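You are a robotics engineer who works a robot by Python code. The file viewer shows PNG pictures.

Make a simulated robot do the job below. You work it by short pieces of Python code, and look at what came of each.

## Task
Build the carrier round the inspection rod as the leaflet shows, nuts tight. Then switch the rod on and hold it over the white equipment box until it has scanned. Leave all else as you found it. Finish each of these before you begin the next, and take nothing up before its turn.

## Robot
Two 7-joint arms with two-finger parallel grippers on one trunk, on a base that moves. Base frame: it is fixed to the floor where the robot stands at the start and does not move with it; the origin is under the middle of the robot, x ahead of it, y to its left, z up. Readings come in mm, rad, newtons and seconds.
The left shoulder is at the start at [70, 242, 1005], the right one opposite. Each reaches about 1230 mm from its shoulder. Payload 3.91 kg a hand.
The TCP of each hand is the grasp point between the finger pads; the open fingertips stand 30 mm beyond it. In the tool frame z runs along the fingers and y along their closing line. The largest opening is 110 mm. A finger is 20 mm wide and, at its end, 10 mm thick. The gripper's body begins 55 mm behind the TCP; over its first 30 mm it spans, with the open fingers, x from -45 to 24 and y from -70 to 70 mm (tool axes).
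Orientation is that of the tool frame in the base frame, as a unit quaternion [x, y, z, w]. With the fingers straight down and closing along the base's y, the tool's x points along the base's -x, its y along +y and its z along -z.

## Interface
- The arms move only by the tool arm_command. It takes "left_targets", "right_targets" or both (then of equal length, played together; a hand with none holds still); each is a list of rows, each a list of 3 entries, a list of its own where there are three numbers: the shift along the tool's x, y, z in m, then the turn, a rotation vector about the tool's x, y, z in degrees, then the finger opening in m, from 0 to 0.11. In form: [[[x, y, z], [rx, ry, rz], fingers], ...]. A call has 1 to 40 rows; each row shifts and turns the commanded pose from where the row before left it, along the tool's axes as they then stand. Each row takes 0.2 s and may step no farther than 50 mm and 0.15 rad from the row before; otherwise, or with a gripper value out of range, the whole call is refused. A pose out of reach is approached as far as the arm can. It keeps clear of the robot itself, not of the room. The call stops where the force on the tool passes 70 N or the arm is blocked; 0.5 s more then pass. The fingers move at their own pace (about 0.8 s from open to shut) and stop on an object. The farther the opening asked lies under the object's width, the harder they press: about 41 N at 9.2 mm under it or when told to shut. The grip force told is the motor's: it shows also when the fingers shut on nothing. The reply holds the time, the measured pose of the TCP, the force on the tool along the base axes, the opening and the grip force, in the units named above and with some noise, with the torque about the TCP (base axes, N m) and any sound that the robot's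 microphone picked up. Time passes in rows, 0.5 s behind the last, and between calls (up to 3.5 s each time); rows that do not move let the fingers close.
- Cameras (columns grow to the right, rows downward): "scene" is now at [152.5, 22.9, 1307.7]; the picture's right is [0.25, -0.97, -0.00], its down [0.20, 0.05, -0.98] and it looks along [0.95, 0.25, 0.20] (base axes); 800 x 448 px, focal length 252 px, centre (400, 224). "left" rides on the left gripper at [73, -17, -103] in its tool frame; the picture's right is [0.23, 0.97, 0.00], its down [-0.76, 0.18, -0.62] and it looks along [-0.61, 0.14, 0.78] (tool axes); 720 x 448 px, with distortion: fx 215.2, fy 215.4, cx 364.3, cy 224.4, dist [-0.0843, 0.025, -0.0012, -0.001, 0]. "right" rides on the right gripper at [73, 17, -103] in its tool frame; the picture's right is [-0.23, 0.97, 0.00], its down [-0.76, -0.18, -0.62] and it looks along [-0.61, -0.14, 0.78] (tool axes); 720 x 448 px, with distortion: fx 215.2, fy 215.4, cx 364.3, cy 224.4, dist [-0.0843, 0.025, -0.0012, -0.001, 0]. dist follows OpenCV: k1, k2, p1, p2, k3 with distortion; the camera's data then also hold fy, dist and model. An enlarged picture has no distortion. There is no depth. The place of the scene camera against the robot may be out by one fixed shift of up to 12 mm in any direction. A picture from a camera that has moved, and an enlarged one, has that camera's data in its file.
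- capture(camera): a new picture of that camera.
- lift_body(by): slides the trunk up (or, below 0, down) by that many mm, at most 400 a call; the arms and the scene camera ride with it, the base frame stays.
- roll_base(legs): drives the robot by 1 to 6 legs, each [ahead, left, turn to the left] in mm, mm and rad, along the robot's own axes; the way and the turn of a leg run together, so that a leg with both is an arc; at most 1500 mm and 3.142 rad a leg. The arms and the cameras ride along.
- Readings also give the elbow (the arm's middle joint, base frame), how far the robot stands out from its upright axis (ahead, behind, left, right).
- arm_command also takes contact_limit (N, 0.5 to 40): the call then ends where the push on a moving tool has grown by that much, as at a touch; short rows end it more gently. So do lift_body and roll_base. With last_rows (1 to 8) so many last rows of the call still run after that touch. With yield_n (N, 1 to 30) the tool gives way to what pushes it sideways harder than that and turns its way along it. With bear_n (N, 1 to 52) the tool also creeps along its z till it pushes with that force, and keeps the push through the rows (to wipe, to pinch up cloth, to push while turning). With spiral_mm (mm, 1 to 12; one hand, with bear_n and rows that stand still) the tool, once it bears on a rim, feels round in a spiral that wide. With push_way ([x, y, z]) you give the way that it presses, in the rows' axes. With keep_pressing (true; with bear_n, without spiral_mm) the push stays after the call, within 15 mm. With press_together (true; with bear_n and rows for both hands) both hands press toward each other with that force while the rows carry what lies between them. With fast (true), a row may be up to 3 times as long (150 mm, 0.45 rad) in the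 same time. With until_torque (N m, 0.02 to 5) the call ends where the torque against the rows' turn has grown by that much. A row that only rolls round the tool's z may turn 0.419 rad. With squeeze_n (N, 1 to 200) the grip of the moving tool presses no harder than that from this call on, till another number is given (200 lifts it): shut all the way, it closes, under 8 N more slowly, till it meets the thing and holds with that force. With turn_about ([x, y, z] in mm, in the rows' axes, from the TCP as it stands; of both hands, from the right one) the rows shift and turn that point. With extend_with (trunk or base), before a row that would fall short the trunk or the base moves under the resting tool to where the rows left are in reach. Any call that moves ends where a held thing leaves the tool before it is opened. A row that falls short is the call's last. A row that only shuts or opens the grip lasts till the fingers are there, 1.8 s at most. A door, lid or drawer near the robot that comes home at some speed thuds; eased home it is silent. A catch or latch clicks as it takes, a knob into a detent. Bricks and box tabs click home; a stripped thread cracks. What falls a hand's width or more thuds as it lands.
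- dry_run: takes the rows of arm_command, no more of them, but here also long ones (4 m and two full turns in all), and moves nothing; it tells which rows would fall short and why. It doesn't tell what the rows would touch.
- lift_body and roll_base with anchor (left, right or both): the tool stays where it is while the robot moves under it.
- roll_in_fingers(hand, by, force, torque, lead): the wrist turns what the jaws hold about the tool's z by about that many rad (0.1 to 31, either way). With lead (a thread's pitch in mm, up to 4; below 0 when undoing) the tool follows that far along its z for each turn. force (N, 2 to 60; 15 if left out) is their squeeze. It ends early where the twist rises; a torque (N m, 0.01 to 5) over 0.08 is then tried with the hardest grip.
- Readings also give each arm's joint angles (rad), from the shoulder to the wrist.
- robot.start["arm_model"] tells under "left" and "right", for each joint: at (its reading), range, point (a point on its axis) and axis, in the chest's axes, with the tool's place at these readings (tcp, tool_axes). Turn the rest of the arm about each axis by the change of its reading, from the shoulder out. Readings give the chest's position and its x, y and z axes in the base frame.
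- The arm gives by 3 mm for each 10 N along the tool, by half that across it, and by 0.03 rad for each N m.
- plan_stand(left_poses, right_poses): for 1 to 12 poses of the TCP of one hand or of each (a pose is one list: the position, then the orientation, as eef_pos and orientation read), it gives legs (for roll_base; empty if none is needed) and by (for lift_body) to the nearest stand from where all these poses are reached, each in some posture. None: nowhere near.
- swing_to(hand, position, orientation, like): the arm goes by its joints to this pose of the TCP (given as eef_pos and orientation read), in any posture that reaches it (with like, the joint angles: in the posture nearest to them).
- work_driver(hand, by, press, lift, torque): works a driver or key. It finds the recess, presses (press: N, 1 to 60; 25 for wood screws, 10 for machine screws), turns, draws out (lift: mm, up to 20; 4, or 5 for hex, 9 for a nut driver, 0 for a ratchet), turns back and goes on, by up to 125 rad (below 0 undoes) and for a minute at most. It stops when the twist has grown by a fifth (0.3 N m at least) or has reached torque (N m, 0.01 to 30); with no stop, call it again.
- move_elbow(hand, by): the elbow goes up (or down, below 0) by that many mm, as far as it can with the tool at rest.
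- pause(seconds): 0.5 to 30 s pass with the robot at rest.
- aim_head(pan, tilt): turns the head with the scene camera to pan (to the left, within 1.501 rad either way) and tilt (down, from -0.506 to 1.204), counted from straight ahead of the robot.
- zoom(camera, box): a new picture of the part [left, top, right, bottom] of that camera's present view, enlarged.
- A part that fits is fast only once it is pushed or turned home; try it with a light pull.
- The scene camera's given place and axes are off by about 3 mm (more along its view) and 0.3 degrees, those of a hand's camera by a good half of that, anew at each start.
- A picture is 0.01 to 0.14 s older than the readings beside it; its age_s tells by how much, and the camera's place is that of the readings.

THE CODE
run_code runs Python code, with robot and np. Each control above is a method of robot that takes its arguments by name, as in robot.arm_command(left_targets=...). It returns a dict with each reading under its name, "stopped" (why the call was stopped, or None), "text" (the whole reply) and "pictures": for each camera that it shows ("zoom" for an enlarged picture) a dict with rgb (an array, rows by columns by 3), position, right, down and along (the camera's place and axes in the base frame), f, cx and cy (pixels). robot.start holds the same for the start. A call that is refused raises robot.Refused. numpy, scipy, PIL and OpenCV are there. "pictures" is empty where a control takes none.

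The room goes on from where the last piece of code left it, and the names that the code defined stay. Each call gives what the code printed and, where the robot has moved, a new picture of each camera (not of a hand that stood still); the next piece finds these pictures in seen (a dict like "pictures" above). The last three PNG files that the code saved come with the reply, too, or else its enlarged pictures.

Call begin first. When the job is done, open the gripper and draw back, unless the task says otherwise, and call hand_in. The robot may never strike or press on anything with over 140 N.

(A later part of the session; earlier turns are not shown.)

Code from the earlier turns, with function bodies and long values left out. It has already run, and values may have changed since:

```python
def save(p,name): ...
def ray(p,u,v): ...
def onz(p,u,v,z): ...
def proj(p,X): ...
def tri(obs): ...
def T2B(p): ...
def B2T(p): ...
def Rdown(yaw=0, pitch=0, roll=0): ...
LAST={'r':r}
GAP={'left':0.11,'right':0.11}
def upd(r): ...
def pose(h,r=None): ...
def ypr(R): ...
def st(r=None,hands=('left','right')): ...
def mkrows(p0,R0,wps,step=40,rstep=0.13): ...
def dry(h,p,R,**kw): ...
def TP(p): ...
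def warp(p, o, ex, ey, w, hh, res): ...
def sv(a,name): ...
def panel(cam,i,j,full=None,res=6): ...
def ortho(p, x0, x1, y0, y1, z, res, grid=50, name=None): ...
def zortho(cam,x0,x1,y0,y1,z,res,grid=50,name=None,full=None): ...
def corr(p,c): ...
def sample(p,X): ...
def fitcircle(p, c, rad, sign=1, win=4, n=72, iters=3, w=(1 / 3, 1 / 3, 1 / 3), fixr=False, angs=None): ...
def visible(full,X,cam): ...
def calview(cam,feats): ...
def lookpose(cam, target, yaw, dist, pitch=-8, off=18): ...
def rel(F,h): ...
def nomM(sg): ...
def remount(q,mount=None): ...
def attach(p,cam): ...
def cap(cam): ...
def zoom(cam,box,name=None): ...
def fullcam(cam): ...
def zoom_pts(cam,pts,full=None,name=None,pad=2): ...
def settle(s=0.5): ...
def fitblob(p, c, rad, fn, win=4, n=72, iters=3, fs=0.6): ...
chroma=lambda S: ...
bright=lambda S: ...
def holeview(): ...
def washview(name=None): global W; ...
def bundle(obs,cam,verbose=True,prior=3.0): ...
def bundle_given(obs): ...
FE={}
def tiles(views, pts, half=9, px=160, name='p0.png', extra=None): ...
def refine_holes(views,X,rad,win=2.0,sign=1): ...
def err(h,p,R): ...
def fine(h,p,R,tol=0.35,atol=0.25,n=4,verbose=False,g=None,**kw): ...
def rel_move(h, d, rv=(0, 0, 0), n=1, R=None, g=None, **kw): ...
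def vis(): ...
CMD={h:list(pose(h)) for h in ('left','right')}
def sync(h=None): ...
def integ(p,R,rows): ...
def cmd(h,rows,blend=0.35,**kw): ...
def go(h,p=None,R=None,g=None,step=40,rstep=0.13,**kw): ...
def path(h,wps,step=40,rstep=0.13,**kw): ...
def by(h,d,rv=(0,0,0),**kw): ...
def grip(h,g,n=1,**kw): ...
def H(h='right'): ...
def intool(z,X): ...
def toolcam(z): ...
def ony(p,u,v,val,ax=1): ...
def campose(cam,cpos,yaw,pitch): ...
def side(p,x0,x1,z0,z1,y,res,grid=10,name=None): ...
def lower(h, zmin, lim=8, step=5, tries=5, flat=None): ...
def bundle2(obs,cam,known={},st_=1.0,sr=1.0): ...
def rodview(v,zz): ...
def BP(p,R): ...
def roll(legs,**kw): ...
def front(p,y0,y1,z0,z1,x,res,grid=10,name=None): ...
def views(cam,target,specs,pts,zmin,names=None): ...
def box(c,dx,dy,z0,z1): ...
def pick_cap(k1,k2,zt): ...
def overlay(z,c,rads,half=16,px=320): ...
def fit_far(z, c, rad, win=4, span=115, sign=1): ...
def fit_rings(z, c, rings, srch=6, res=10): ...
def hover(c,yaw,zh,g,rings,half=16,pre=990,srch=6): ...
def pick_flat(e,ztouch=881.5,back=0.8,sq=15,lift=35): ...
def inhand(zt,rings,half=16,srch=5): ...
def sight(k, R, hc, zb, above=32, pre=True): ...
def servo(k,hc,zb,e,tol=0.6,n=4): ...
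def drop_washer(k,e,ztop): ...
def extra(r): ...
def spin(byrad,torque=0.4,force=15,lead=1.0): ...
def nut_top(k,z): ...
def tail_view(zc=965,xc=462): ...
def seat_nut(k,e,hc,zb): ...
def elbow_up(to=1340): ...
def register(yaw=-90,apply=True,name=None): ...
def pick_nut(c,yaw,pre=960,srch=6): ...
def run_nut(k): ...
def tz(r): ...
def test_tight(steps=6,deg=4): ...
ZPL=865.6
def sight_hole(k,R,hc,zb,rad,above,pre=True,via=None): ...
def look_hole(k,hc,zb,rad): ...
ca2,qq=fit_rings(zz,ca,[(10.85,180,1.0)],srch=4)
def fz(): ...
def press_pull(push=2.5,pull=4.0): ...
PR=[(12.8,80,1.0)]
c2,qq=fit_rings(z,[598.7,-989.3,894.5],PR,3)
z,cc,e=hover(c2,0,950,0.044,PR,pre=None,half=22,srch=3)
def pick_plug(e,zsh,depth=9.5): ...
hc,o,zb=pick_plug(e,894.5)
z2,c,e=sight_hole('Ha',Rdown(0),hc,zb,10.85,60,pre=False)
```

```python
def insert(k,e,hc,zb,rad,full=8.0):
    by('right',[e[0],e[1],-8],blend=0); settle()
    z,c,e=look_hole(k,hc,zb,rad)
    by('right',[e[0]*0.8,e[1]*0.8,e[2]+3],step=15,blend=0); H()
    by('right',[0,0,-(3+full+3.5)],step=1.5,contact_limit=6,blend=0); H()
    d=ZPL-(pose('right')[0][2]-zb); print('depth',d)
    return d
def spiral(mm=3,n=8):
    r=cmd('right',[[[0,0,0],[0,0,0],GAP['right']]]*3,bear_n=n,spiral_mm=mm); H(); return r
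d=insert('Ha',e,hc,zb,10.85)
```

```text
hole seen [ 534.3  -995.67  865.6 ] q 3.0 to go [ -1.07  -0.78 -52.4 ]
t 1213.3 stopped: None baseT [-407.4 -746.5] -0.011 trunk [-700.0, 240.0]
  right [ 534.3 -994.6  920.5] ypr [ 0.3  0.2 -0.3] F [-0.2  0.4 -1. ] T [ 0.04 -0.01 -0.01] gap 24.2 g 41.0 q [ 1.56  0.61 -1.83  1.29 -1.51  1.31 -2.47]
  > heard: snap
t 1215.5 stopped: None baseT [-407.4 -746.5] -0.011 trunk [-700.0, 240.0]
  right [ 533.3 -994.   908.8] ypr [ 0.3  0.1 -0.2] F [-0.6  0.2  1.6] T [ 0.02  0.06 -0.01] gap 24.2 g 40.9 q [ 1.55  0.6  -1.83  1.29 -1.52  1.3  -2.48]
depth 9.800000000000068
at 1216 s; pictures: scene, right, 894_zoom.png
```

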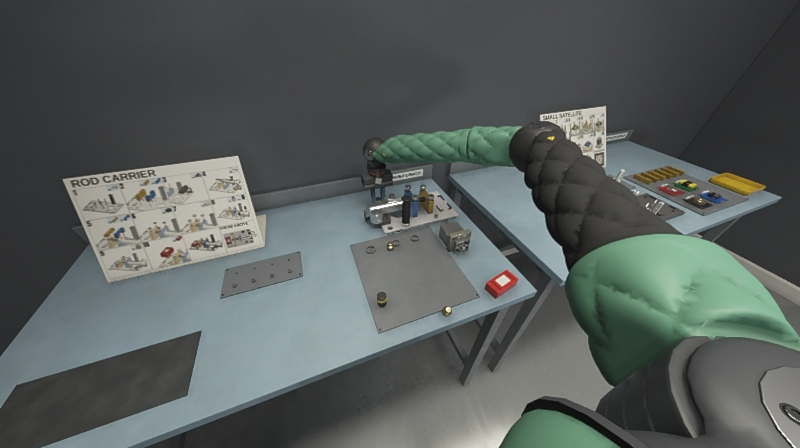

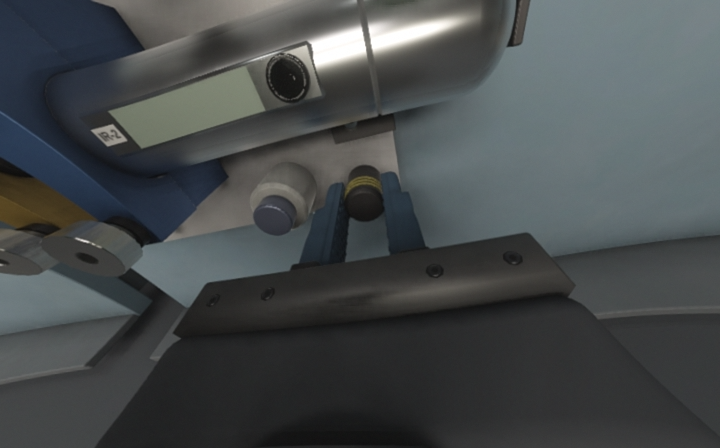

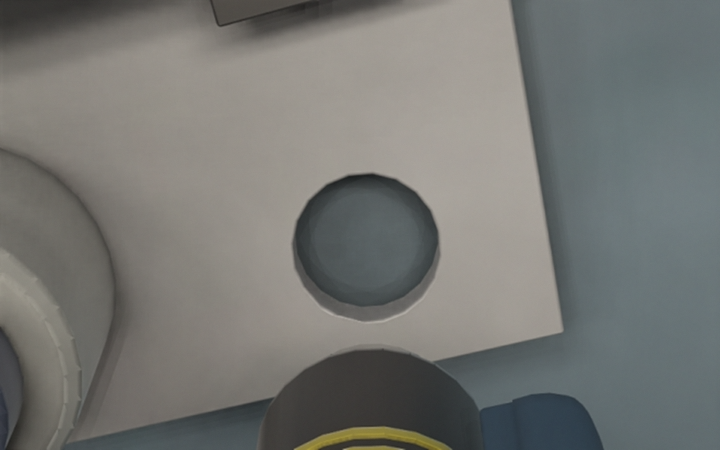

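```python
def press_pull():
    by('right',[0,0,-3],step=1,blend=0); f=fz(); print('push',f)
    by('right',[0,0,(f[0]+1)/2.1],blend=0); f=fz(); print('zero',f)
    for i in range(4):
        by('right',[0,0,1.0],blend=0); f=fz(); print('pull',f)
        if f[0]<-3.3: break
    by('right',[0,0,(f[0]+0.7)/2.1],blend=0); print('back',fz())
press_pull()
grip('right',0.032); sync('right'); by('right',[0,0,60],step=12); by('right',[0,0,110],g=0.044)
path('right',[([330,-900,1075],Rdown(-90)),([110,-875,1040],Rdown(-180))])
z,cc,e=hover([103.5,-873,900.2],-180,955,0.044,PR,pre=None,half=22,srch=4)
o1=overlay(z,cc,[12.8],half=20)
hc,o,zb=pick_plug(e,900.2,depth=16.8)
sv(np.hstack([o1,o]),'p0.png')
```

```text
push (9.5, 908.8)
zero (-1.1, 908.8)
pull (-3.9, 908.8)
back (-3.0, 908.8)
seen [ 103.6 -873.1  900.2] q 4.4 in tool [ 0.44  1.18 55.5 ]
t 1233.7 stopped: None baseT [-407.4 -746.5] -0.011 trunk [-705.0, 235.0]
  right [ 104.2 -873.4  915.7] ypr [179.8  -0.2  -0.2] F [-0.3 -0.2 -0.3] T [-0.05  0.04  0.  ] gap 44.4 g 0.1 q [ 1.66  0.78 -2.02  2.34 -1.82  1.25  1.59]
t 1234.7 stopped: None baseT [-407.4 -746.5] -0.011 trunk [-700.0, 240.0]
  right [ 104.6 -873.   915.5] ypr [179.9  -0.2   0.1] F [ 0.1 -0.3  0.7] T [-0.05  0.01 -0.02] gap 24.1 g 40.6 q [ 1.66  0.78 -2.02  2.34 -1.81  1.25  1.59]
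t 1236.0 stopped: None baseT [-407.4 -746.5] -0.011 trunk [-700.0, 240.0]
  right [ 104.4 -873.   953.7] ypr [179.9  -0.2   0.1] F [-0.2  0.2 -0.1] T [-0.   -0.02 -0.02] gap 24.1 g 41.3 q [ 1.7   0.79 -1.97  2.37 -1.74  1.29  1.58]
in hand [-0.4  0.1 15.3] 2.76
at 1236 s; pictures: scene, right, p0.png
```

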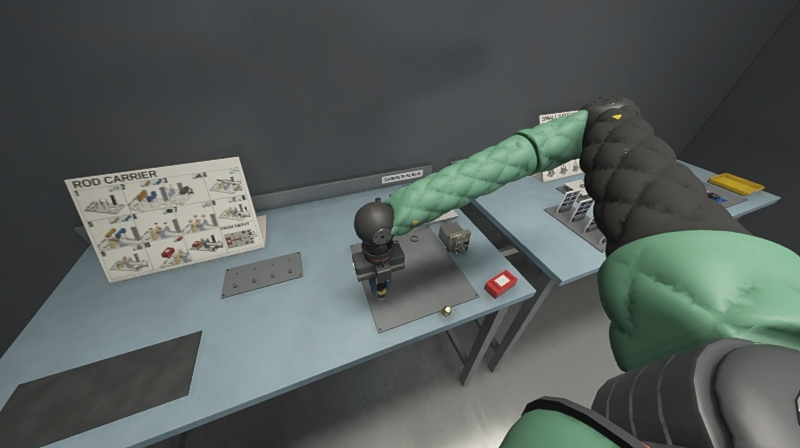

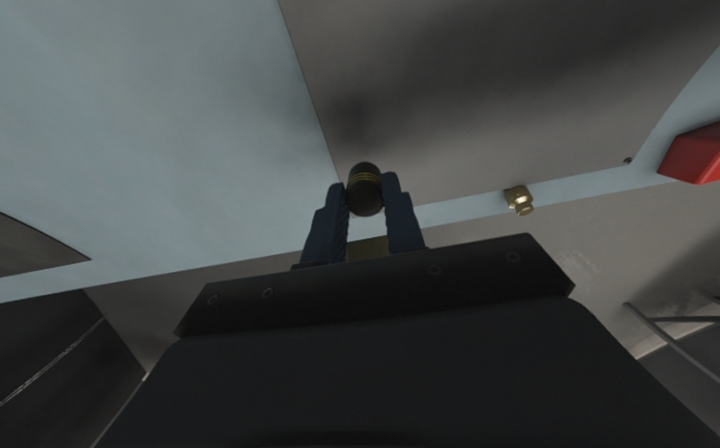

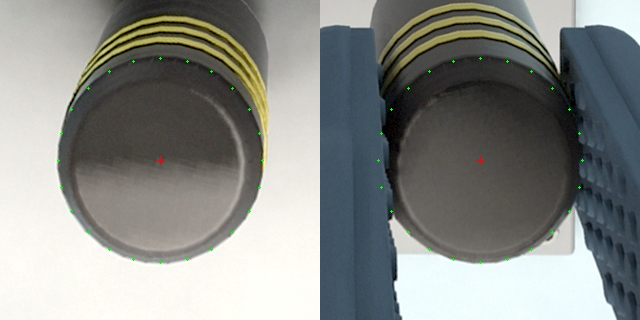

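```python
Rc=Rdown(-295)
p0,R0=CMD['right']
rows=mkrows(p0,R0,[([104,-873,1080],R0,0),([388,-995,1085],Rc,0),([388,-995,914],Rc,0)],step=100,rstep=0.3)
t=robot.dry_run(right_targets=rows)['text']; print(t)
if 'every row' in t:
    FE['Hc'][:2]=[388.3,-995.8]
    z2,c,e=sight_hole('Hc',Rc,hc,zb,10.85,68)
    sv(overlay(z2,c,[10.85],half=20),'p0.png'); H()
    S=cap('scene'); zs=zoom_pts('scene',box([390,-1010],90,90,860,1080),S,'p1.png')
```

```text
every row is in reach
hole seen [ 389.15 -994.95  865.6 ] q 3.0 to go [  0.39   1.13 -67.9 ]
t 1242.1 stopped: None baseT [-407.4 -746.5] -0.011 trunk [-700.0, 240.0]
  right [ 388.8 -996.4  992. ] ypr [65.1 -0.1  0.1] F [-0.1 -0.8 -0.2] T [-0.01 -0.03 -0.01] gap 24.1 g 40.9 q [ 1.77  0.8  -1.97  1.75 -1.48  1.29  2.92]
at 1242 s; pictures: scene, right, p0.png, p1.png
```

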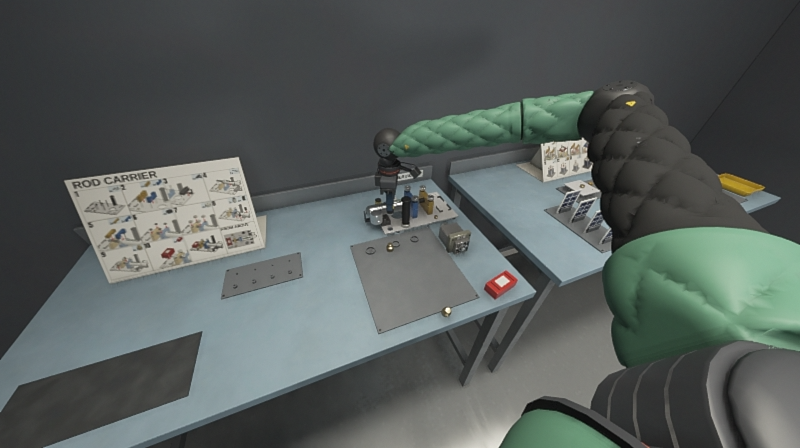

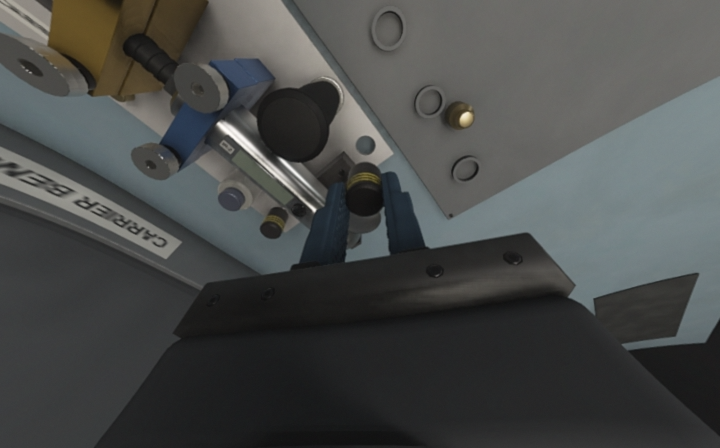

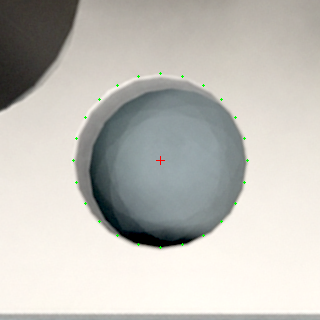

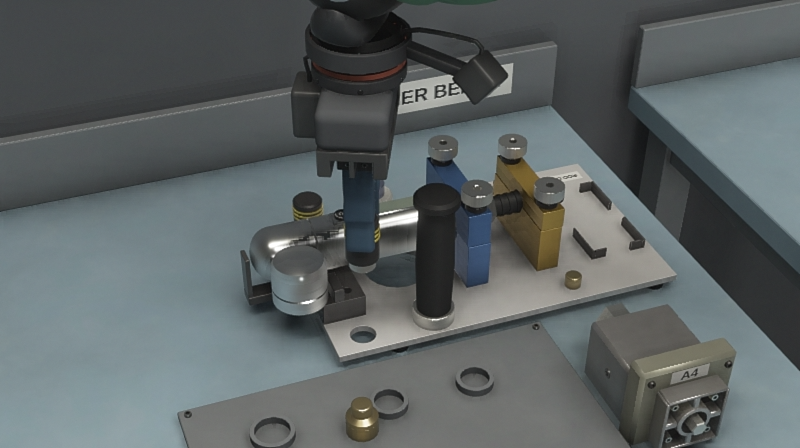

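```python
by('right',[e[0],e[1],-14],blend=0); settle()
z,c,e=look_hole('Hc',hc,zb,10.85)
by('right',[e[0]*0.8,e[1]*0.8,e[2]+3],step=10,blend=0,contact_limit=6); H()
if not LAST['r']['stopped']:
    by('right',[0,0,917.0-pose('right')[0][2]],step=1.5,contact_limit=6,blend=0); H()
print('depth',ZPL-(pose('right')[0][2]-zb))
S=cap('scene'); zs=zoom_pts('scene',box([390,-1010],60,60,860,1010),S,'p1.png')
```

```text
hole seen [ 387.75 -995.25  865.6 ] q 2.88 to go [  0.43  -1.1  -54.3 ]
t 1246.3 stopped: None baseT [-407.4 -746.5] -0.011 trunk [-700.0, 240.0]
  right [ 389.2 -994.   926.3] ypr [65.1 -0.1  0.1] F [-0.3 -0.1 -0.8] T [0.   0.   0.02] gap 24.1 g 41.0 q [ 1.7   0.78 -2.    1.73 -1.53  1.22  2.92]
t 1248.0 stopped: None baseT [-407.4 -746.5] -0.009 trunk [-700.0, 240.0]
  right [ 387.9 -995.8  916.4] ypr [65.1 -0.1  0.1] F [-0.3  0.6 -0.5] T [-0.01  0.02  0.01] gap 24.1 g 40.9 q [ 1.69  0.78 -2.01  1.72 -1.54  1.21  2.92]
depth 7.7000000000000455
at 1248 s; pictures: scene, right, p1.png
```

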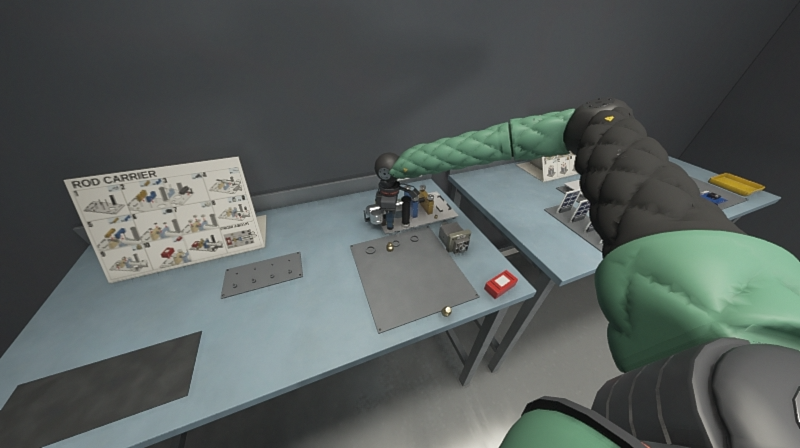

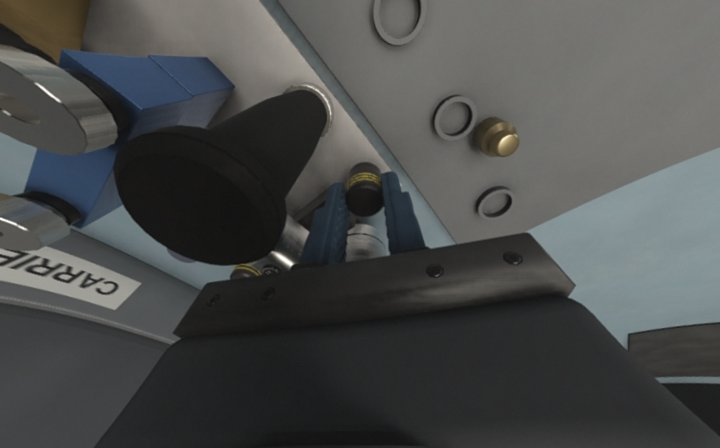

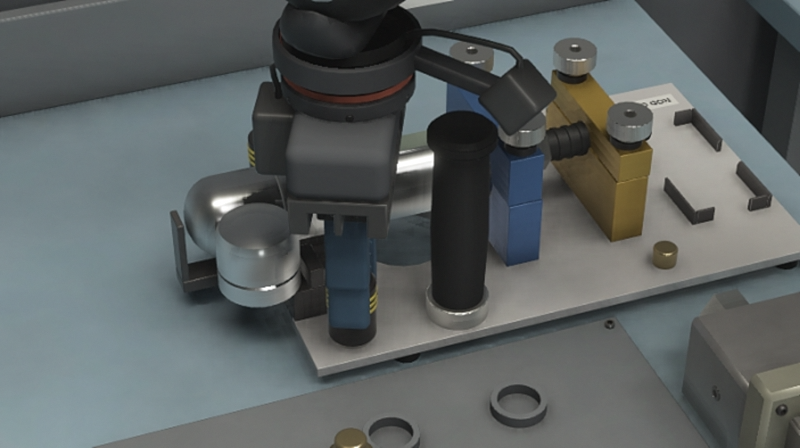

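```python
grip('right',0.031); by('right',[0,0,4],blend=0); grip('right',0.0,squeeze_n=200); H()
by('right',[0,0,-6],step=1,contact_limit=9,blend=0); H()
```

```text
> heard: snap
t 1249.6 stopped: None baseT [-407.4 -746.5] -0.011 trunk [-700.0, 240.0]
  right [ 388.8 -995.5  921.5] ypr [65.  -0.2  0.3] F [ 1.4 -0.9  0.5] T [-0.    0.04  0.03] gap 24.3 g 41.2 q [ 1.69  0.78 -2.    1.72 -1.53  1.21  2.92]
  > stopped in row 6 (right hand): the force on the tool changed by as much as was asked; the commanded pose now lies on the row's line, as far along as the tool got
STOP: stopped in row 6 (right hand): the force on the tool changed by as much as was asked; the commanded pose now lies on the row's line, as far along as the tool got
t 1251.3 stopped: stopped in row 6 (right hand): the force on the tool changed by as much as was asked; the commanded pose now lies on the row's line, as far along as the tool got baseT [-407.5 -746.5] -0.011 trunk [-700.0, 240.0]
  right [ 388.9 -995.5  921.5] ypr [65.  -0.2  0.3] F [-1.5 -1.1  2.3] T [-0.01  0.05  0.04] gap 24.3 g 40.7 q [ 1.69  0.77 -2.    1.72 -1.53  1.22  2.92]
at 1251 s; pictures: scene, right
```

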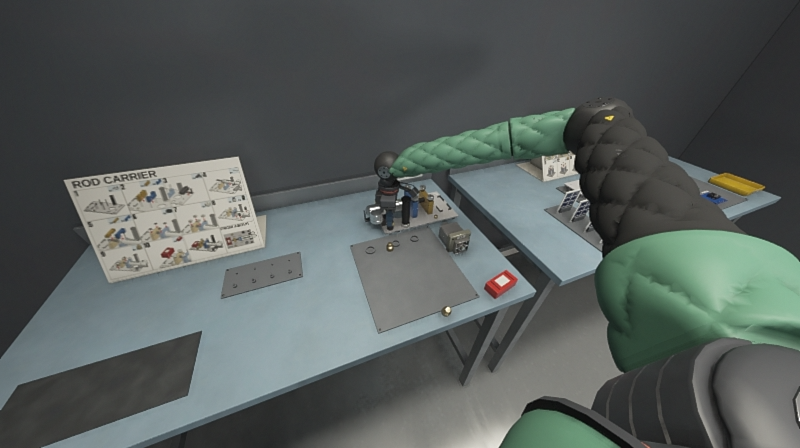

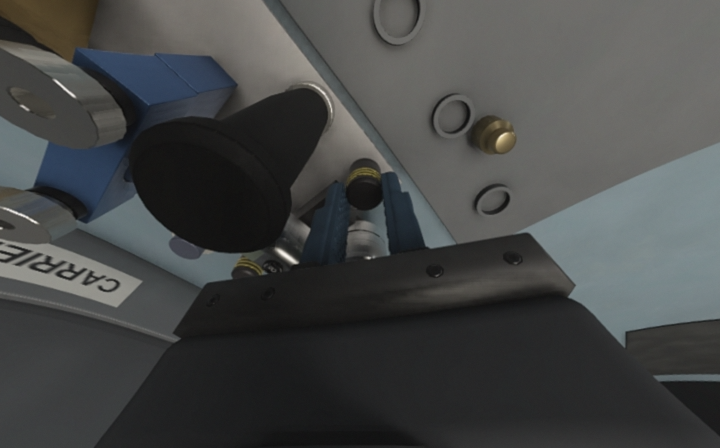

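```python
press_pull()
grip('right',0.031); sync('right'); by('right',[0,0,60],step=12); by('right',[0,0,100],g=0.11)
path('right',[([300,-950,1080],Rdown(-180)),([200,-950,1060],Rdown(-60)),([190,-965,1040],Rdown(0,25))])
pS,RS=campose('right',[90,-960,945],0,48)
go('right',pS,RS,step=25); settle(); H()
ZC1=zoom_pts('right',box([296,-963],18,18,852,890),name='p0.png')
a_=front(ZC1,-990,-936,848,896,296,11,5)
pS,RS=campose('right',[28,-810,935],-90,50)
path('right',[([190,-960,1030],Rdown(0,30)),([40,-900,1030],Rdown(-90,30)),(pS,RS)]); settle(); H()
ZC2=zoom_pts('right',box([25,-1022],20,20,848,888),name='p1.png')
b_=side(ZC2,-2,52,845,893,-1022,11,5)
sv(np.hstack([a_,b_]),'p2.png')
```

```text
push (8.4, 921.5)
zero (-3.4, 921.5)
pull (-7.9, 921.5)
back (0.1, 921.5)
t 1270.3 stopped: None baseT [-407.4 -746.5] -0.011 trunk [-700.0, 240.0]
  right [ 215.5 -977.9  929.7] ypr [-0.1 47.9  0.2] F [-0.6 -0.1  0.3] T [-0.02 -0.03 -0.02] gap 109.4 g 0.1 q [ 1.55  1.03 -2.05  2.39 -2.84  1.25 -1.42]
t 1275.9 stopped: None baseT [-407.4 -746.5] -0.011 trunk [-700.0, 240.0]
  right [  10.7 -934.5  923.3] ypr [-90.2  49.8   0.3] F [ 0.7 -0.6  0.3] T [-0.02 -0.01 -0.02] gap 109.4 g 0.1 q [ 1.72  0.44 -2.25  2.4  -1.62  1.86  0.42]
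at 1276 s; pictures: scene, right, p0.png, p1.png, p2.png
```

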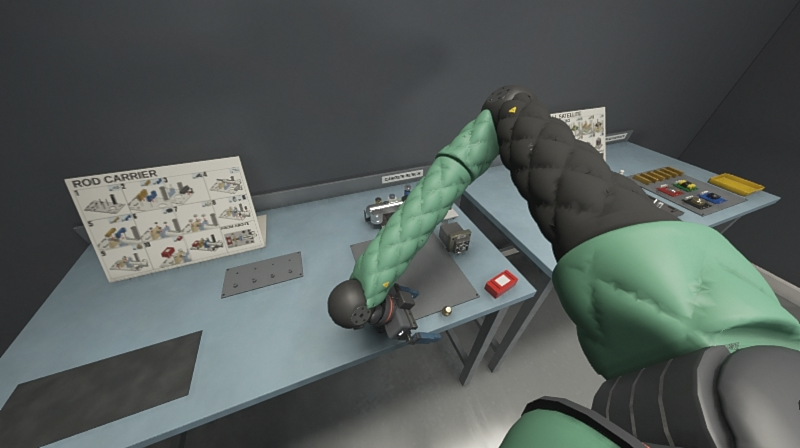

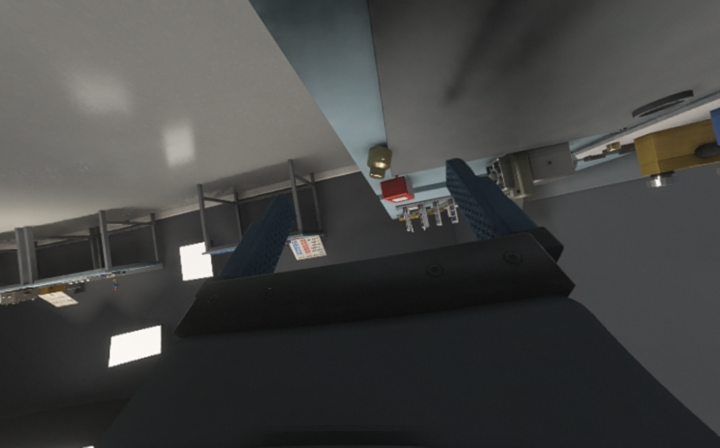

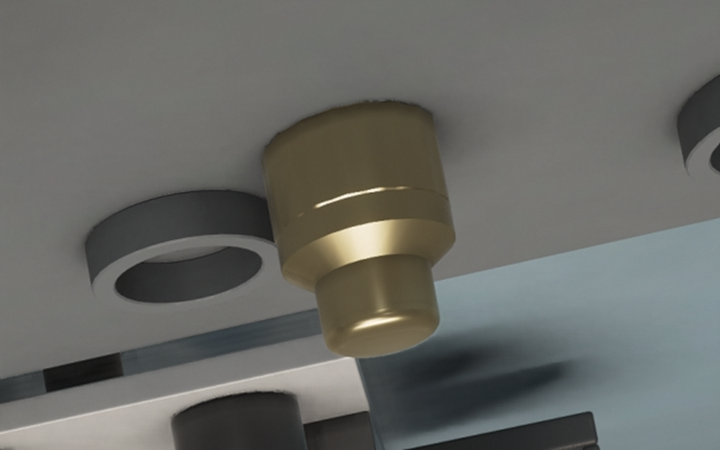

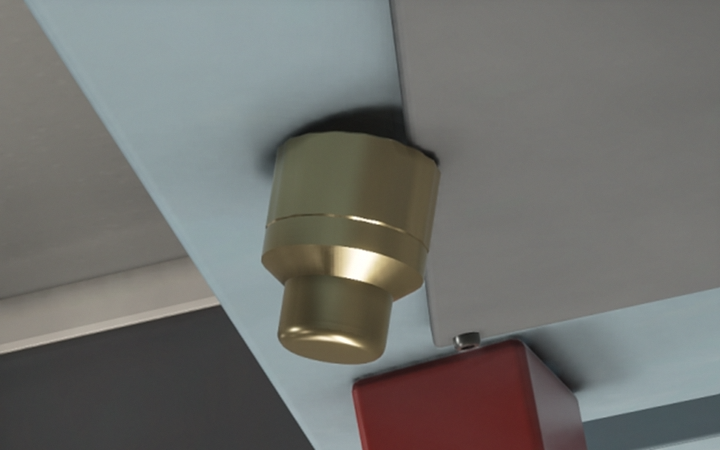

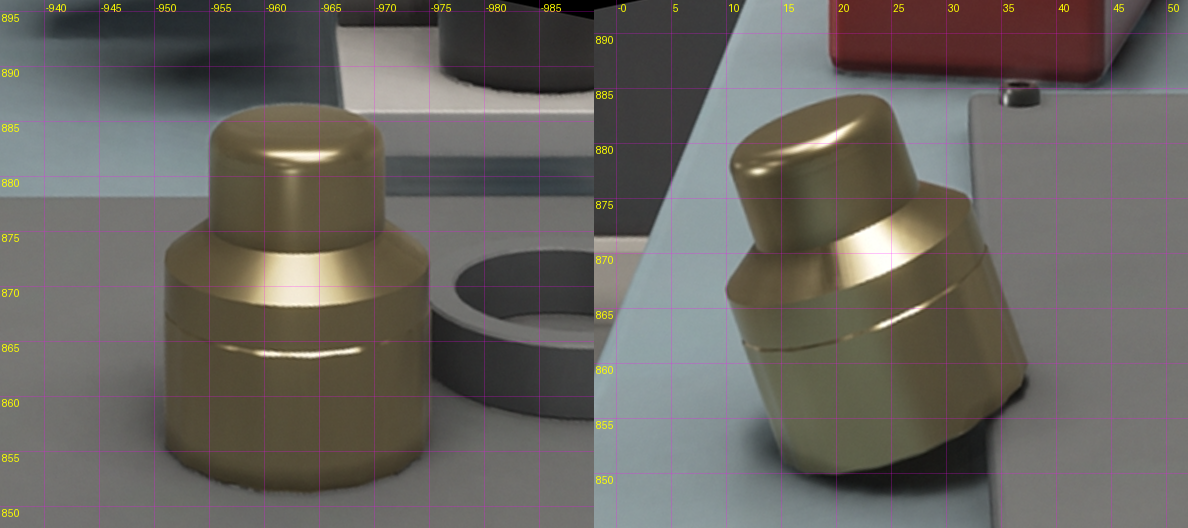

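```python
path('right',[([40,-920,1030],Rdown(-90,30)),([280,-963,1040],Rdown(-49),0.042)])
BR=[(7.8,90,1.0)]
z,cc,e=hover([295.8,-963,883.3],-49,945,0.042,BR,pre=None,half=18,srch=4)
c2,qq=fit_rings(z,[cc[0],cc[1],872],[(12.0,180,1.0)],3); print('base',c2,qq)
sv(np.hstack([overlay(z,cc,[7.8],half=18),overlay(z,c2,[12],half=18)]),'p0.png'); H()
```

```text
seen [ 295.1 -962.   883.3] q 2.44 in tool [ 0.88  2.3  59.99]
base [ 295.2 -962.3  872. ] 2.0451879001872544
t 1280.6 stopped: None baseT [-407.4 -746.5] -0.011 trunk [-700.0, 240.0]
  right [ 294.2 -964.1  943.3] ypr [-48.8  -0.1  -0.2] F [-0.1  0.4  0.4] T [ 0.01 -0.    0.  ] gap 42.1 g 0.1 q [ 1.7   0.85 -1.96  1.97 -1.61  1.26 -1.18]
at 1281 s; pictures: scene, right, p0.png
```

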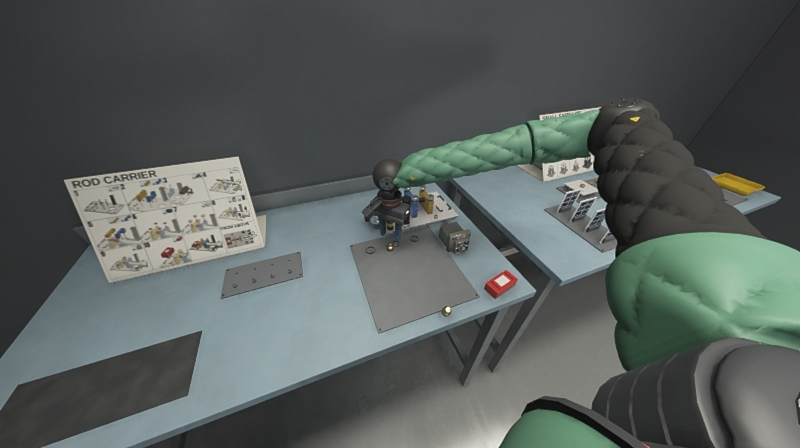

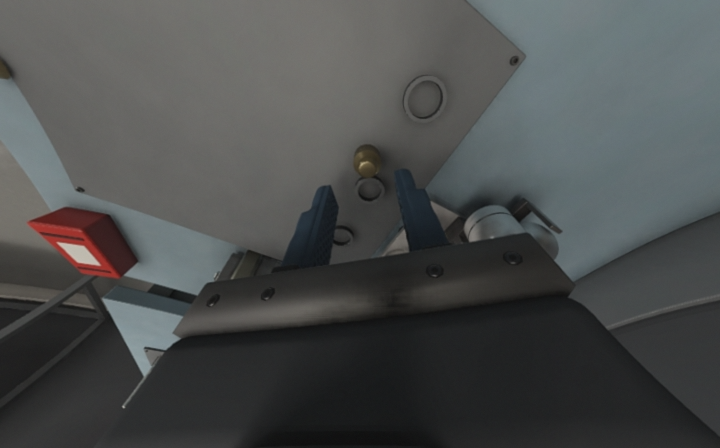

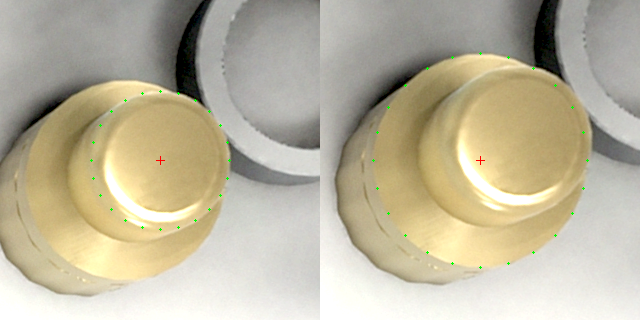

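```python
R=CMD['right'][1]
by('right',R@[e[0],e[1],0],blend=0)
by('right',[0,0,-(e[2]-10)],step=10,contact_limit=5,blend=0); H()
grip('right',0.0,squeeze_n=200); H()
zt=pose('right')[0][2]-883.3
by('right',[0,0,40],step=10); H()
hc,o,z=inhand(zt,BR,half=18,srch=3)
c2,qq=fit_rings(toolcam(z),[hc[0],hc[1],zt+11.3],[(12.0,180,1.0)],3); print('base',c2,qq)
o=np.hstack([o,overlay(toolcam(z),c2,[12],half=18)])
zb=zt+27
def look_peg(k,hc,zb):
    s=np.r_[FE[k][:2],876.3]
    z=zoom_pts('right',box(s,20,20,s[2],s[2]))
    c,qq=fit_rings(z,s,[(6.0,180,1.0),(7.0,70,0.6)],srch=4,res=12)
    p,Rm=pose('right'); e=c-(p+Rm@[hc[0],hc[1],zb]); print('peg seen',c.round(2),'q',round(qq,2),'to go',e.round(2))
    return z,c,e
def sight_peg(k,R,hc,zb,above):
    s=np.r_[FE[k][:2],876.3]; t=s-R@[hc[0],hc[1],zb]
    p0,R0=CMD['right']
    path('right',[([p0[0],p0[1],1070],R0),([t[0],t[1],1075],R)])
    go('right',t+[0,0,above],R,step=25); settle()
    return look_peg(k,hc,zb)
z2,c,e=sight_peg('pf',Rdown(0),hc,zb,55)
sv(np.hstack([o,overlay(z2,c,[6,7],half=14)]),'p0.png'); H()
```

```text
t 1284.1 stopped: None baseT [-407.4 -746.5] -0.011 trunk [-700.0, 240.0]
  right [ 294.4 -959.   895. ] ypr [-48.8  -0.1  -0.2] F [ 1.2 -0.4 -0.4] T [-0.01  0.01  0.01] gap 42.1 g 0.0 q [ 1.64  0.82 -1.98  1.94 -1.66  1.22 -1.17]
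t 1285.1 stopped: None baseT [-407.4 -746.5] -0.011 trunk [-700.0, 240.0]
  right [ 296.  -960.6  896.8] ypr [-48.8  -0.1  -0.2] F [ 0.8 -0.   0.3] T [-0.02  0.    0.  ] gap 22.8 g 40.9 q [ 1.64  0.82 -1.98  1.94 -1.66  1.22 -1.18]
t 1286.3 stopped: None baseT [-407.4 -746.5] -0.011 trunk [-700.0, 240.0]
  right [ 296.5 -960.8  935.8] ypr [-48.8  -0.1  -0.2] F [ 0.4  0.5 -0.7] T [ 0.02 -0.    0.01] gap 22.8 g 41.2 q [ 1.69  0.84 -1.96  1.96 -1.62  1.26 -1.18]
in hand [-1.6 -0.3 13.5] 2.71
base [-1.8 -0.3 24.8] 1.4584337343794689
peg seen [  534.92 -1178.92   876.3 ] q 2.25 to go [ -3.21  -1.62 -54.9 ]
t 1291.4 stopped: None baseT [-407.4 -746.5] -0.011 trunk [-700.0, 240.0]
  right [  536.5 -1176.9   971.7] ypr [-0.4  0.1 -0.1] F [ 0.2 -0.1  0.2] T [-0.02  0.    0.  ] gap 22.8 g 40.5 q [ 1.65  0.78 -1.89  1.24 -1.43  1.34 -2.71]
at 1291 s; pictures: scene, right, p0.png
```

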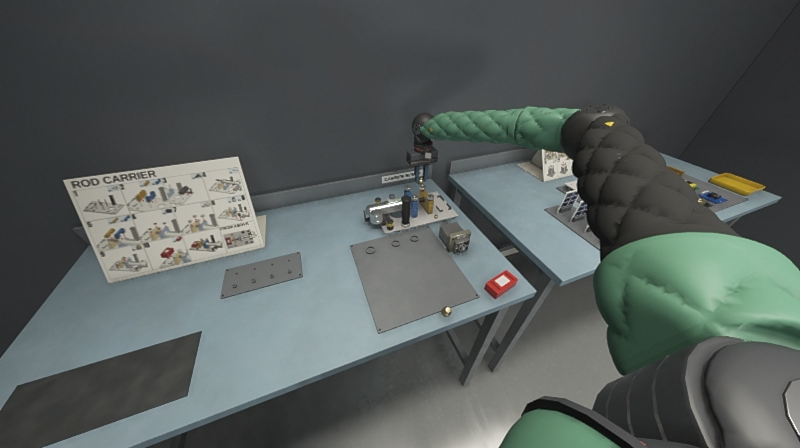

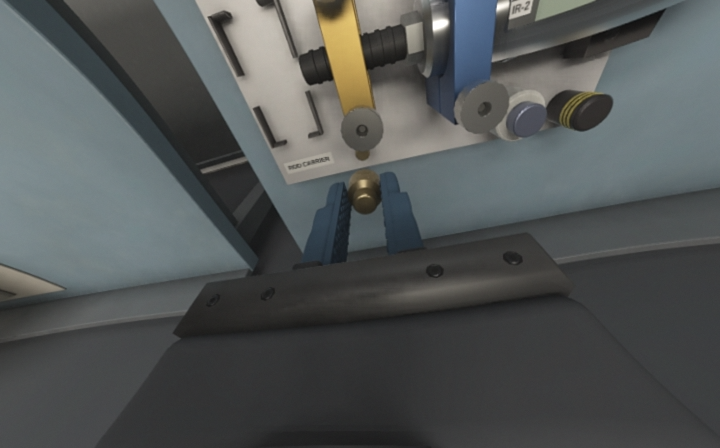

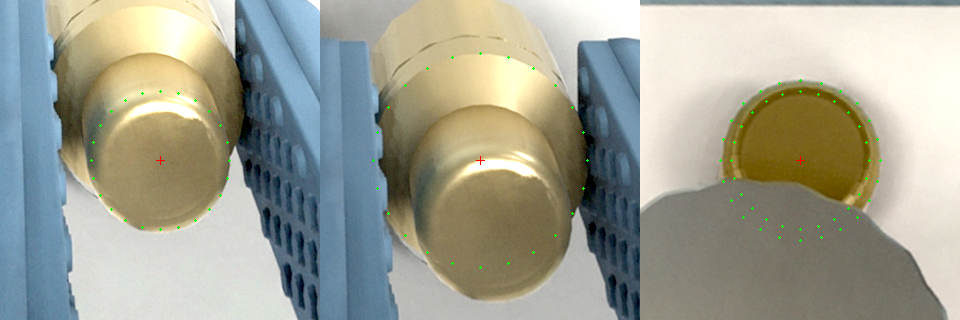

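```python
by('right',[e[0]+0.9,e[1]-0.25,0],blend=0); settle()
z,c,e=look_peg('pf',hc,zb); sv(overlay(z,c,[6,7],half=14),'p0.png')
print(e)
```

```text
peg seen [  532.84 -1180.01   876.3 ] q 2.46 to go [ -0.39   0.42 -55.9 ]
[ -0.392   0.422 -55.903]
at 1293 s; pictures: scene, p0.png
```

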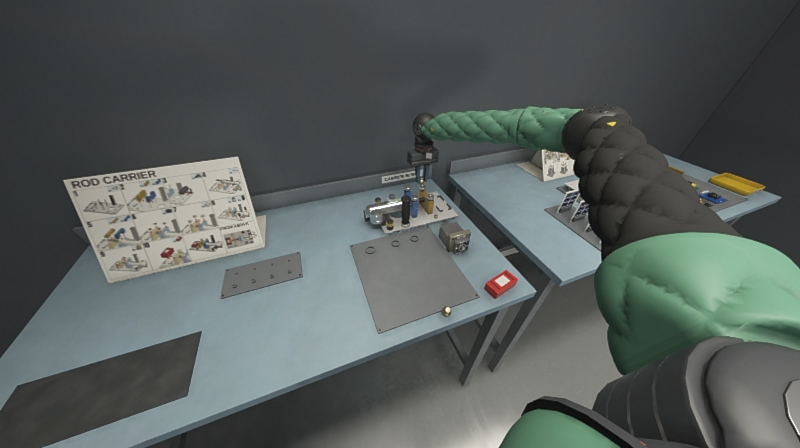

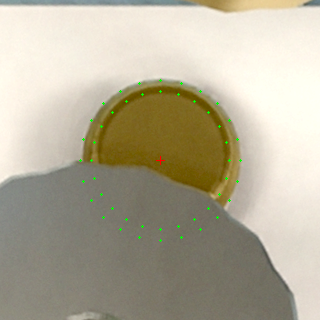

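```python
by('right',[0.3,0.2,e[2]+5],step=12,blend=0,contact_limit=6); H()
by('right',[0,0,-20],step=1.5,contact_limit=6,blend=0); H()
print('bottom z',pose('right')[0][2]-zb)
```

```text
t 1295.1 stopped: None baseT [-407.4 -746.5] -0.011 trunk [-700.0, 240.0]
  right [  533.5 -1180.1   922. ] ypr [-0.4  0.1 -0.1] F [ 0.   0.  -0.7] T [-0.   -0.02  0.01] gap 22.8 g 41.4 q [ 1.59  0.77 -1.89  1.22 -1.45  1.28 -2.72]
  > heard: snap
t 1298.2 stopped: None baseT [-407.4 -746.5] -0.011 trunk [-700.0, 240.0]
  right [  533.6 -1179.5   903.3] ypr [-0.4  0.2 -0.2] F [ 2.6 -0.7  3.8] T [ 0.02 -0.03 -0.01] gap 22.8 g 40.9 q [ 1.57  0.76 -1.89  1.2  -1.46  1.26 -2.72]
bottom z 862.8
at 1298 s; pictures: scene, right
```

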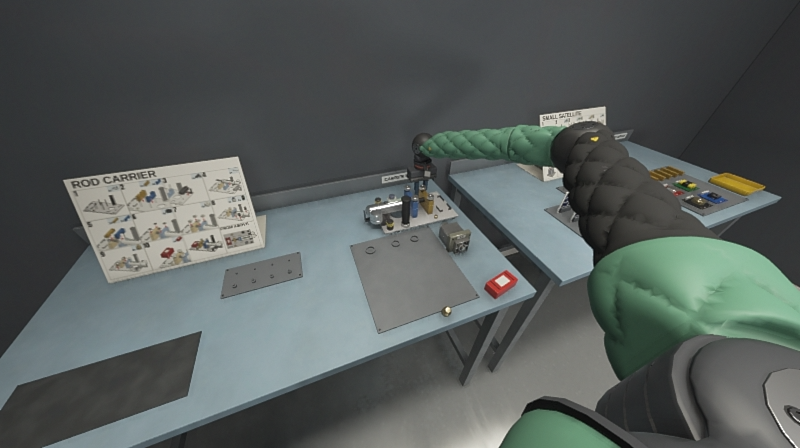

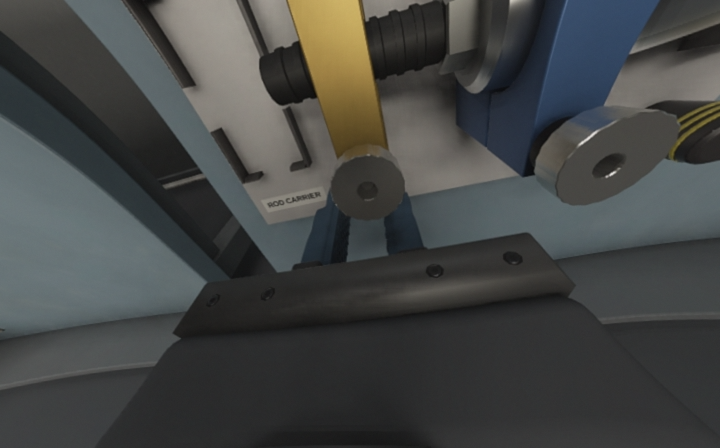

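```python
press_pull()
grip('right',0.032); sync('right'); by('right',[0,0,70],step=12); by('right',[0,0,100],g=0.042)
Rt=Rdown(0,17.8); top=np.array([17.3,-1022,880.7])
p0,R0=CMD['right']
rows=mkrows(p0,R0,[([250,-1050,1070],Rdown(0,5),0.042),([30,-1022,1000],Rt,0.042),(top-Rt[:,2]*60,Rt,0.042)])
rows2=mkrows(top-Rt[:,2]*60,Rt,[(top-Rt[:,2]*9,Rt,0.042)])
t=robot.dry_run(right_targets=rows+rows2)['text']; print(t)
if 'every row' in t:
    cmd('right',rows); settle(); H()
    p,R=pose('right')
    z=zoom_pts('right',box(top,25,25,860,885),name='p1.png'); q=toolcam(z); tt=intool(z,top); print(tt)
    c1,qq=fit_rings(q,tt,BR,5); c2,q2=fit_rings(q,c1+[0,0,11.3],[(12.0,180,1.0)],4); print(c1,qq,c2,q2)
    sv(np.hstack([overlay(q,c1,[7.8],half=18),overlay(q,c2,[12],half=18),overlay(q,c2+[0,0,16],[12],half=18)]),'p0.png')
```

```text
push (8.9, 903.3)
zero (-1.5, 903.3)
pull (-4.2, 903.3)
back (0.1, 903.3)
right hand would fall short: row 13, 14, 15, 16 (row 13: joint 4 at its end (1 is at the shoulder); short by 32.0 mm and 0.035 rad; the last pose is in reach with the trunk moved by 100.0 mm; with extend_with the robot looks for a place from which the rows are in reach)
at 1307 s; pictures: scene, right
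```

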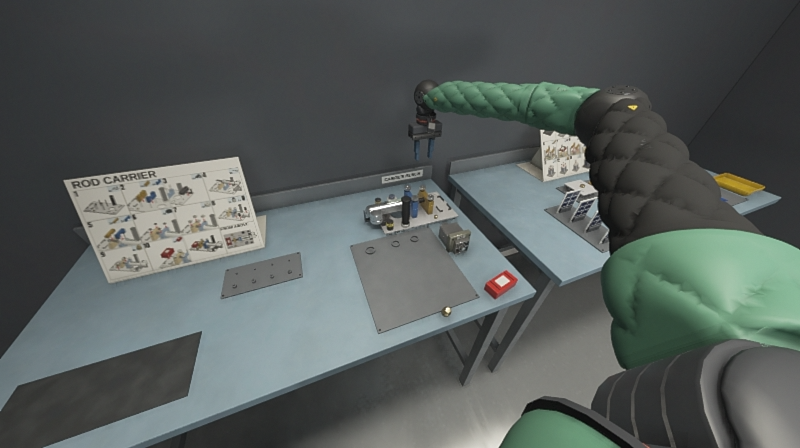

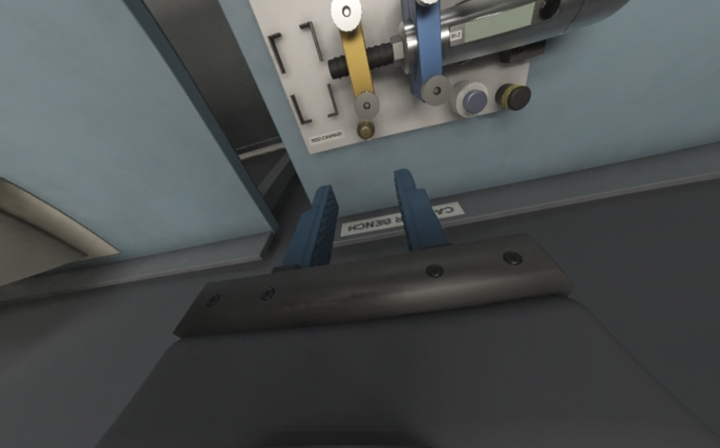

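```python
roll([[-90,0,0]])
p0,R0=CMD['right']
rows=mkrows(p0,R0,[([250,-1050,1070],Rdown(0,5),0.042),([30,-1022,1000],Rt,0.042),(top-Rt[:,2]*60,Rt,0.042)])
t=robot.dry_run(right_targets=rows+rows2)['text']; print(t)
if 'every row' in t:
    cmd('right',rows); settle(); H()
    p,R=pose('right')
    z=zoom_pts('right',box(top,25,25,860,885),name='p1.png'); q=toolcam(z); tt=intool(z,top); print(tt)
    c1,qq=fit_rings(q,tt,BR,5); c2,q2=fit_rings(q,c1+[0,0,11.3],[(12.0,180,1.0)],4); print(c1,qq,c2,q2)
    sv(np.hstack([overlay(q,c1,[7.8],half=18),overlay(q,c2,[12],half=18),overlay(q,c2+[0,0,16],[12],half=18)]),'p0.png')
```

```text
t 1308.8 stopped: None baseT [-500.3 -744.6] -0.007 trunk [-701.0, 239.0]
  left [ -31.8  -59.2 1149.6] ypr [ 0.1 -0.2 -0.3] F [ 0.7 -0.1 -0.1] T [ 0.01  0.01 -0.01] gap 110.2 g 0.0 q [ 1.92  1.82 -1.67  2.07 -1.53  1.82 -2.88]
  right [  441.2 -1178.6  1073.2] ypr [-0.2 -0.   0. ] F [0.9 0.1 0.1] T [0.   0.02 0.01] gap 41.9 g 0.0 q [ 1.73  0.8  -1.83  1.25 -1.42  1.47 -2.71]
every row is in reach
t 1312.7 stopped: None baseT [-499.9 -744.6] -0.007 trunk [-701.0, 239.0]
  right [   -1.  -1021.6   939.2] ypr [-0.1 17.4  0.1] F [ 0.5 -0.2 -0.6] T [0.   0.   0.03] gap 41.9 g 0.1 q [ 1.62  1.21 -2.01  2.52 -2.2   1.27 -1.72]
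[ 0.075 -0.432 61.297]
[ 0.475 -3.332 61.297] 3.439669152439241 [-0.225 -4.832 72.597] 2.4630425861918495
at 1313 s; pictures: scene, right, left, p1.png, p0.png
```

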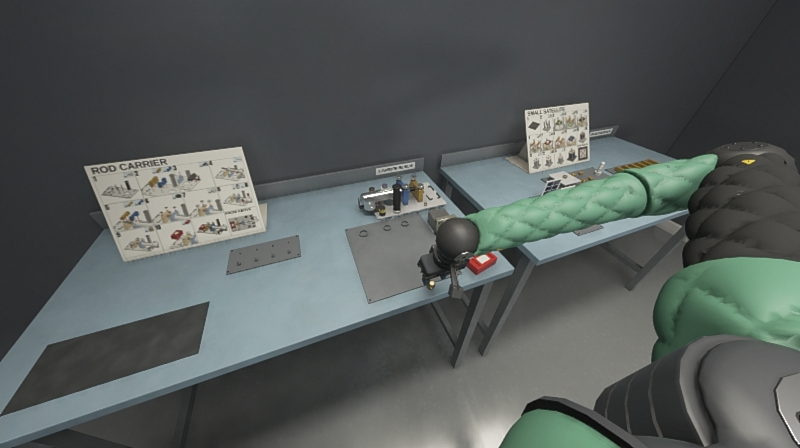

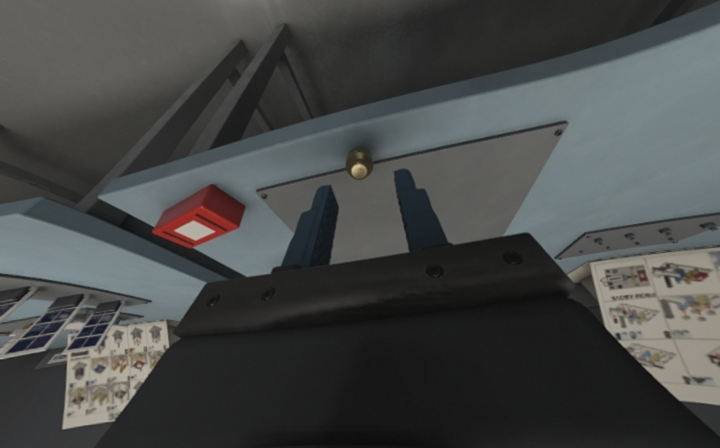

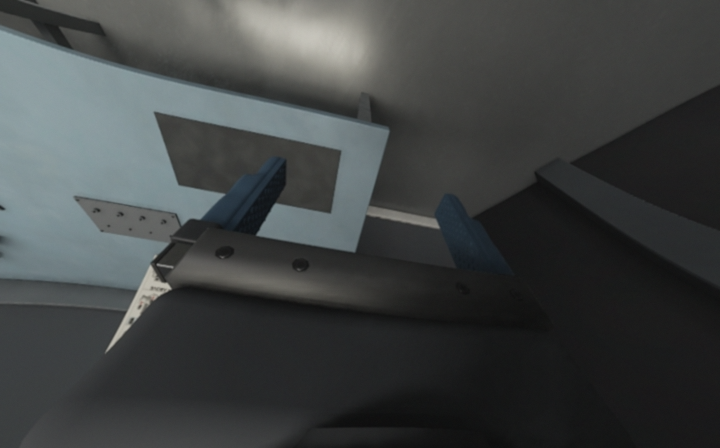

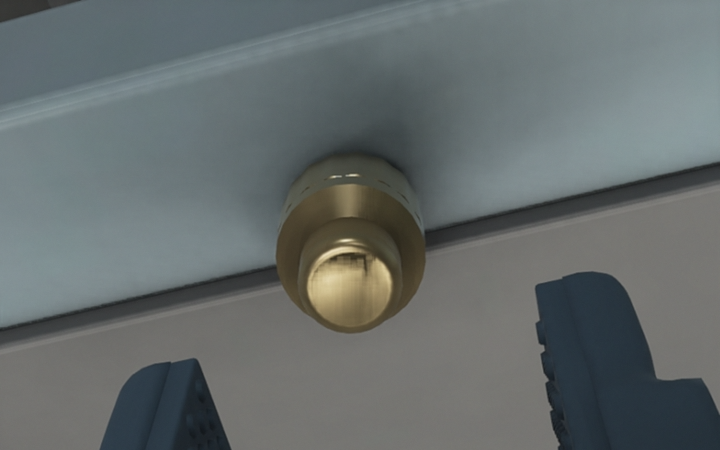

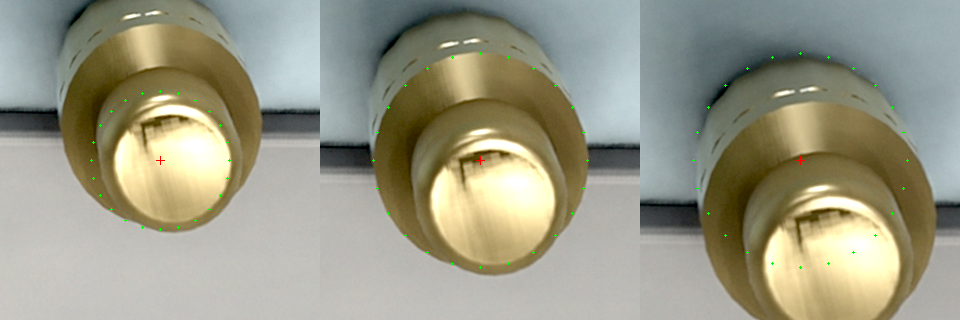

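```python
R=CMD['right'][1]
by('right',R@[-0.3,-4.7,0],blend=0)
by('right',R@[0,0,51.3],step=10,contact_limit=5,blend=0); H()
grip('right',0.0,squeeze_n=200); H()
by('right',[0,0,40],step=10); H()
p,R=pose('right')
z=zoom_pts('right',[p+R@[i,j,k] for i in (-18,18) for j in (-18,18) for k in (10,38)],name='p1.png'); q=toolcam(z)
hc,qq=fit_rings(q,[0,0,10.3],BR,2); c2,q2=fit_rings(q,[0,0,21.6],[(12.0,180,1.0)],3); print(hc,qq,c2,q2)
sv(np.hstack([overlay(q,hc,[7.8],half=18),overlay(q,c2,[12],half=18),overlay(q,c2+[0,0,16],[12],half=18)]),'p0.png')
```

```text
t 1316.0 stopped: None baseT [-499.9 -744.6] -0.009 trunk [-701.0, 239.0]
  right [   15.6 -1027.1   889. ] ypr [-0.2 17.4 -0.1] F [-0.6 -0.3 -1.1] T [-0.02 -0.02  0.  ] gap 41.9 g 0.1 q [ 1.53  1.18 -2.03  2.44 -2.29  1.21 -1.72]
t 1316.6 stopped: None baseT [-499.9 -744.6] -0.007 trunk [-701.0, 239.0]
  right [   15.6 -1026.8   889.2] ypr [-0.  17.6 -0.1] F [-0.2  0.1 -0.3] T [0.   0.02 0.01] gap 22.3 g 40.9 q [ 1.53  1.18 -2.03  2.44 -2.29  1.22 -1.72]
t 1318.0 stopped: None baseT [-499.9 -744.6] -0.007 trunk [-701.0, 239.0]
  right [   14.4 -1028.1   930.4] ypr [-0.  17.6 -0.1] F [-0.1 -0.3  0.4] T [-0.   -0.01  0.01] gap 22.3 g 41.3 q [ 1.59  1.2  -2.    2.48 -2.21  1.25 -1.74]
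[ 1.2  0.1 10.3] 4.090606662539535 [ 1.1  0.1 21.6] 1.6429790291653534
at 1318 s; pictures: scene, right, p1.png, p0.png
```

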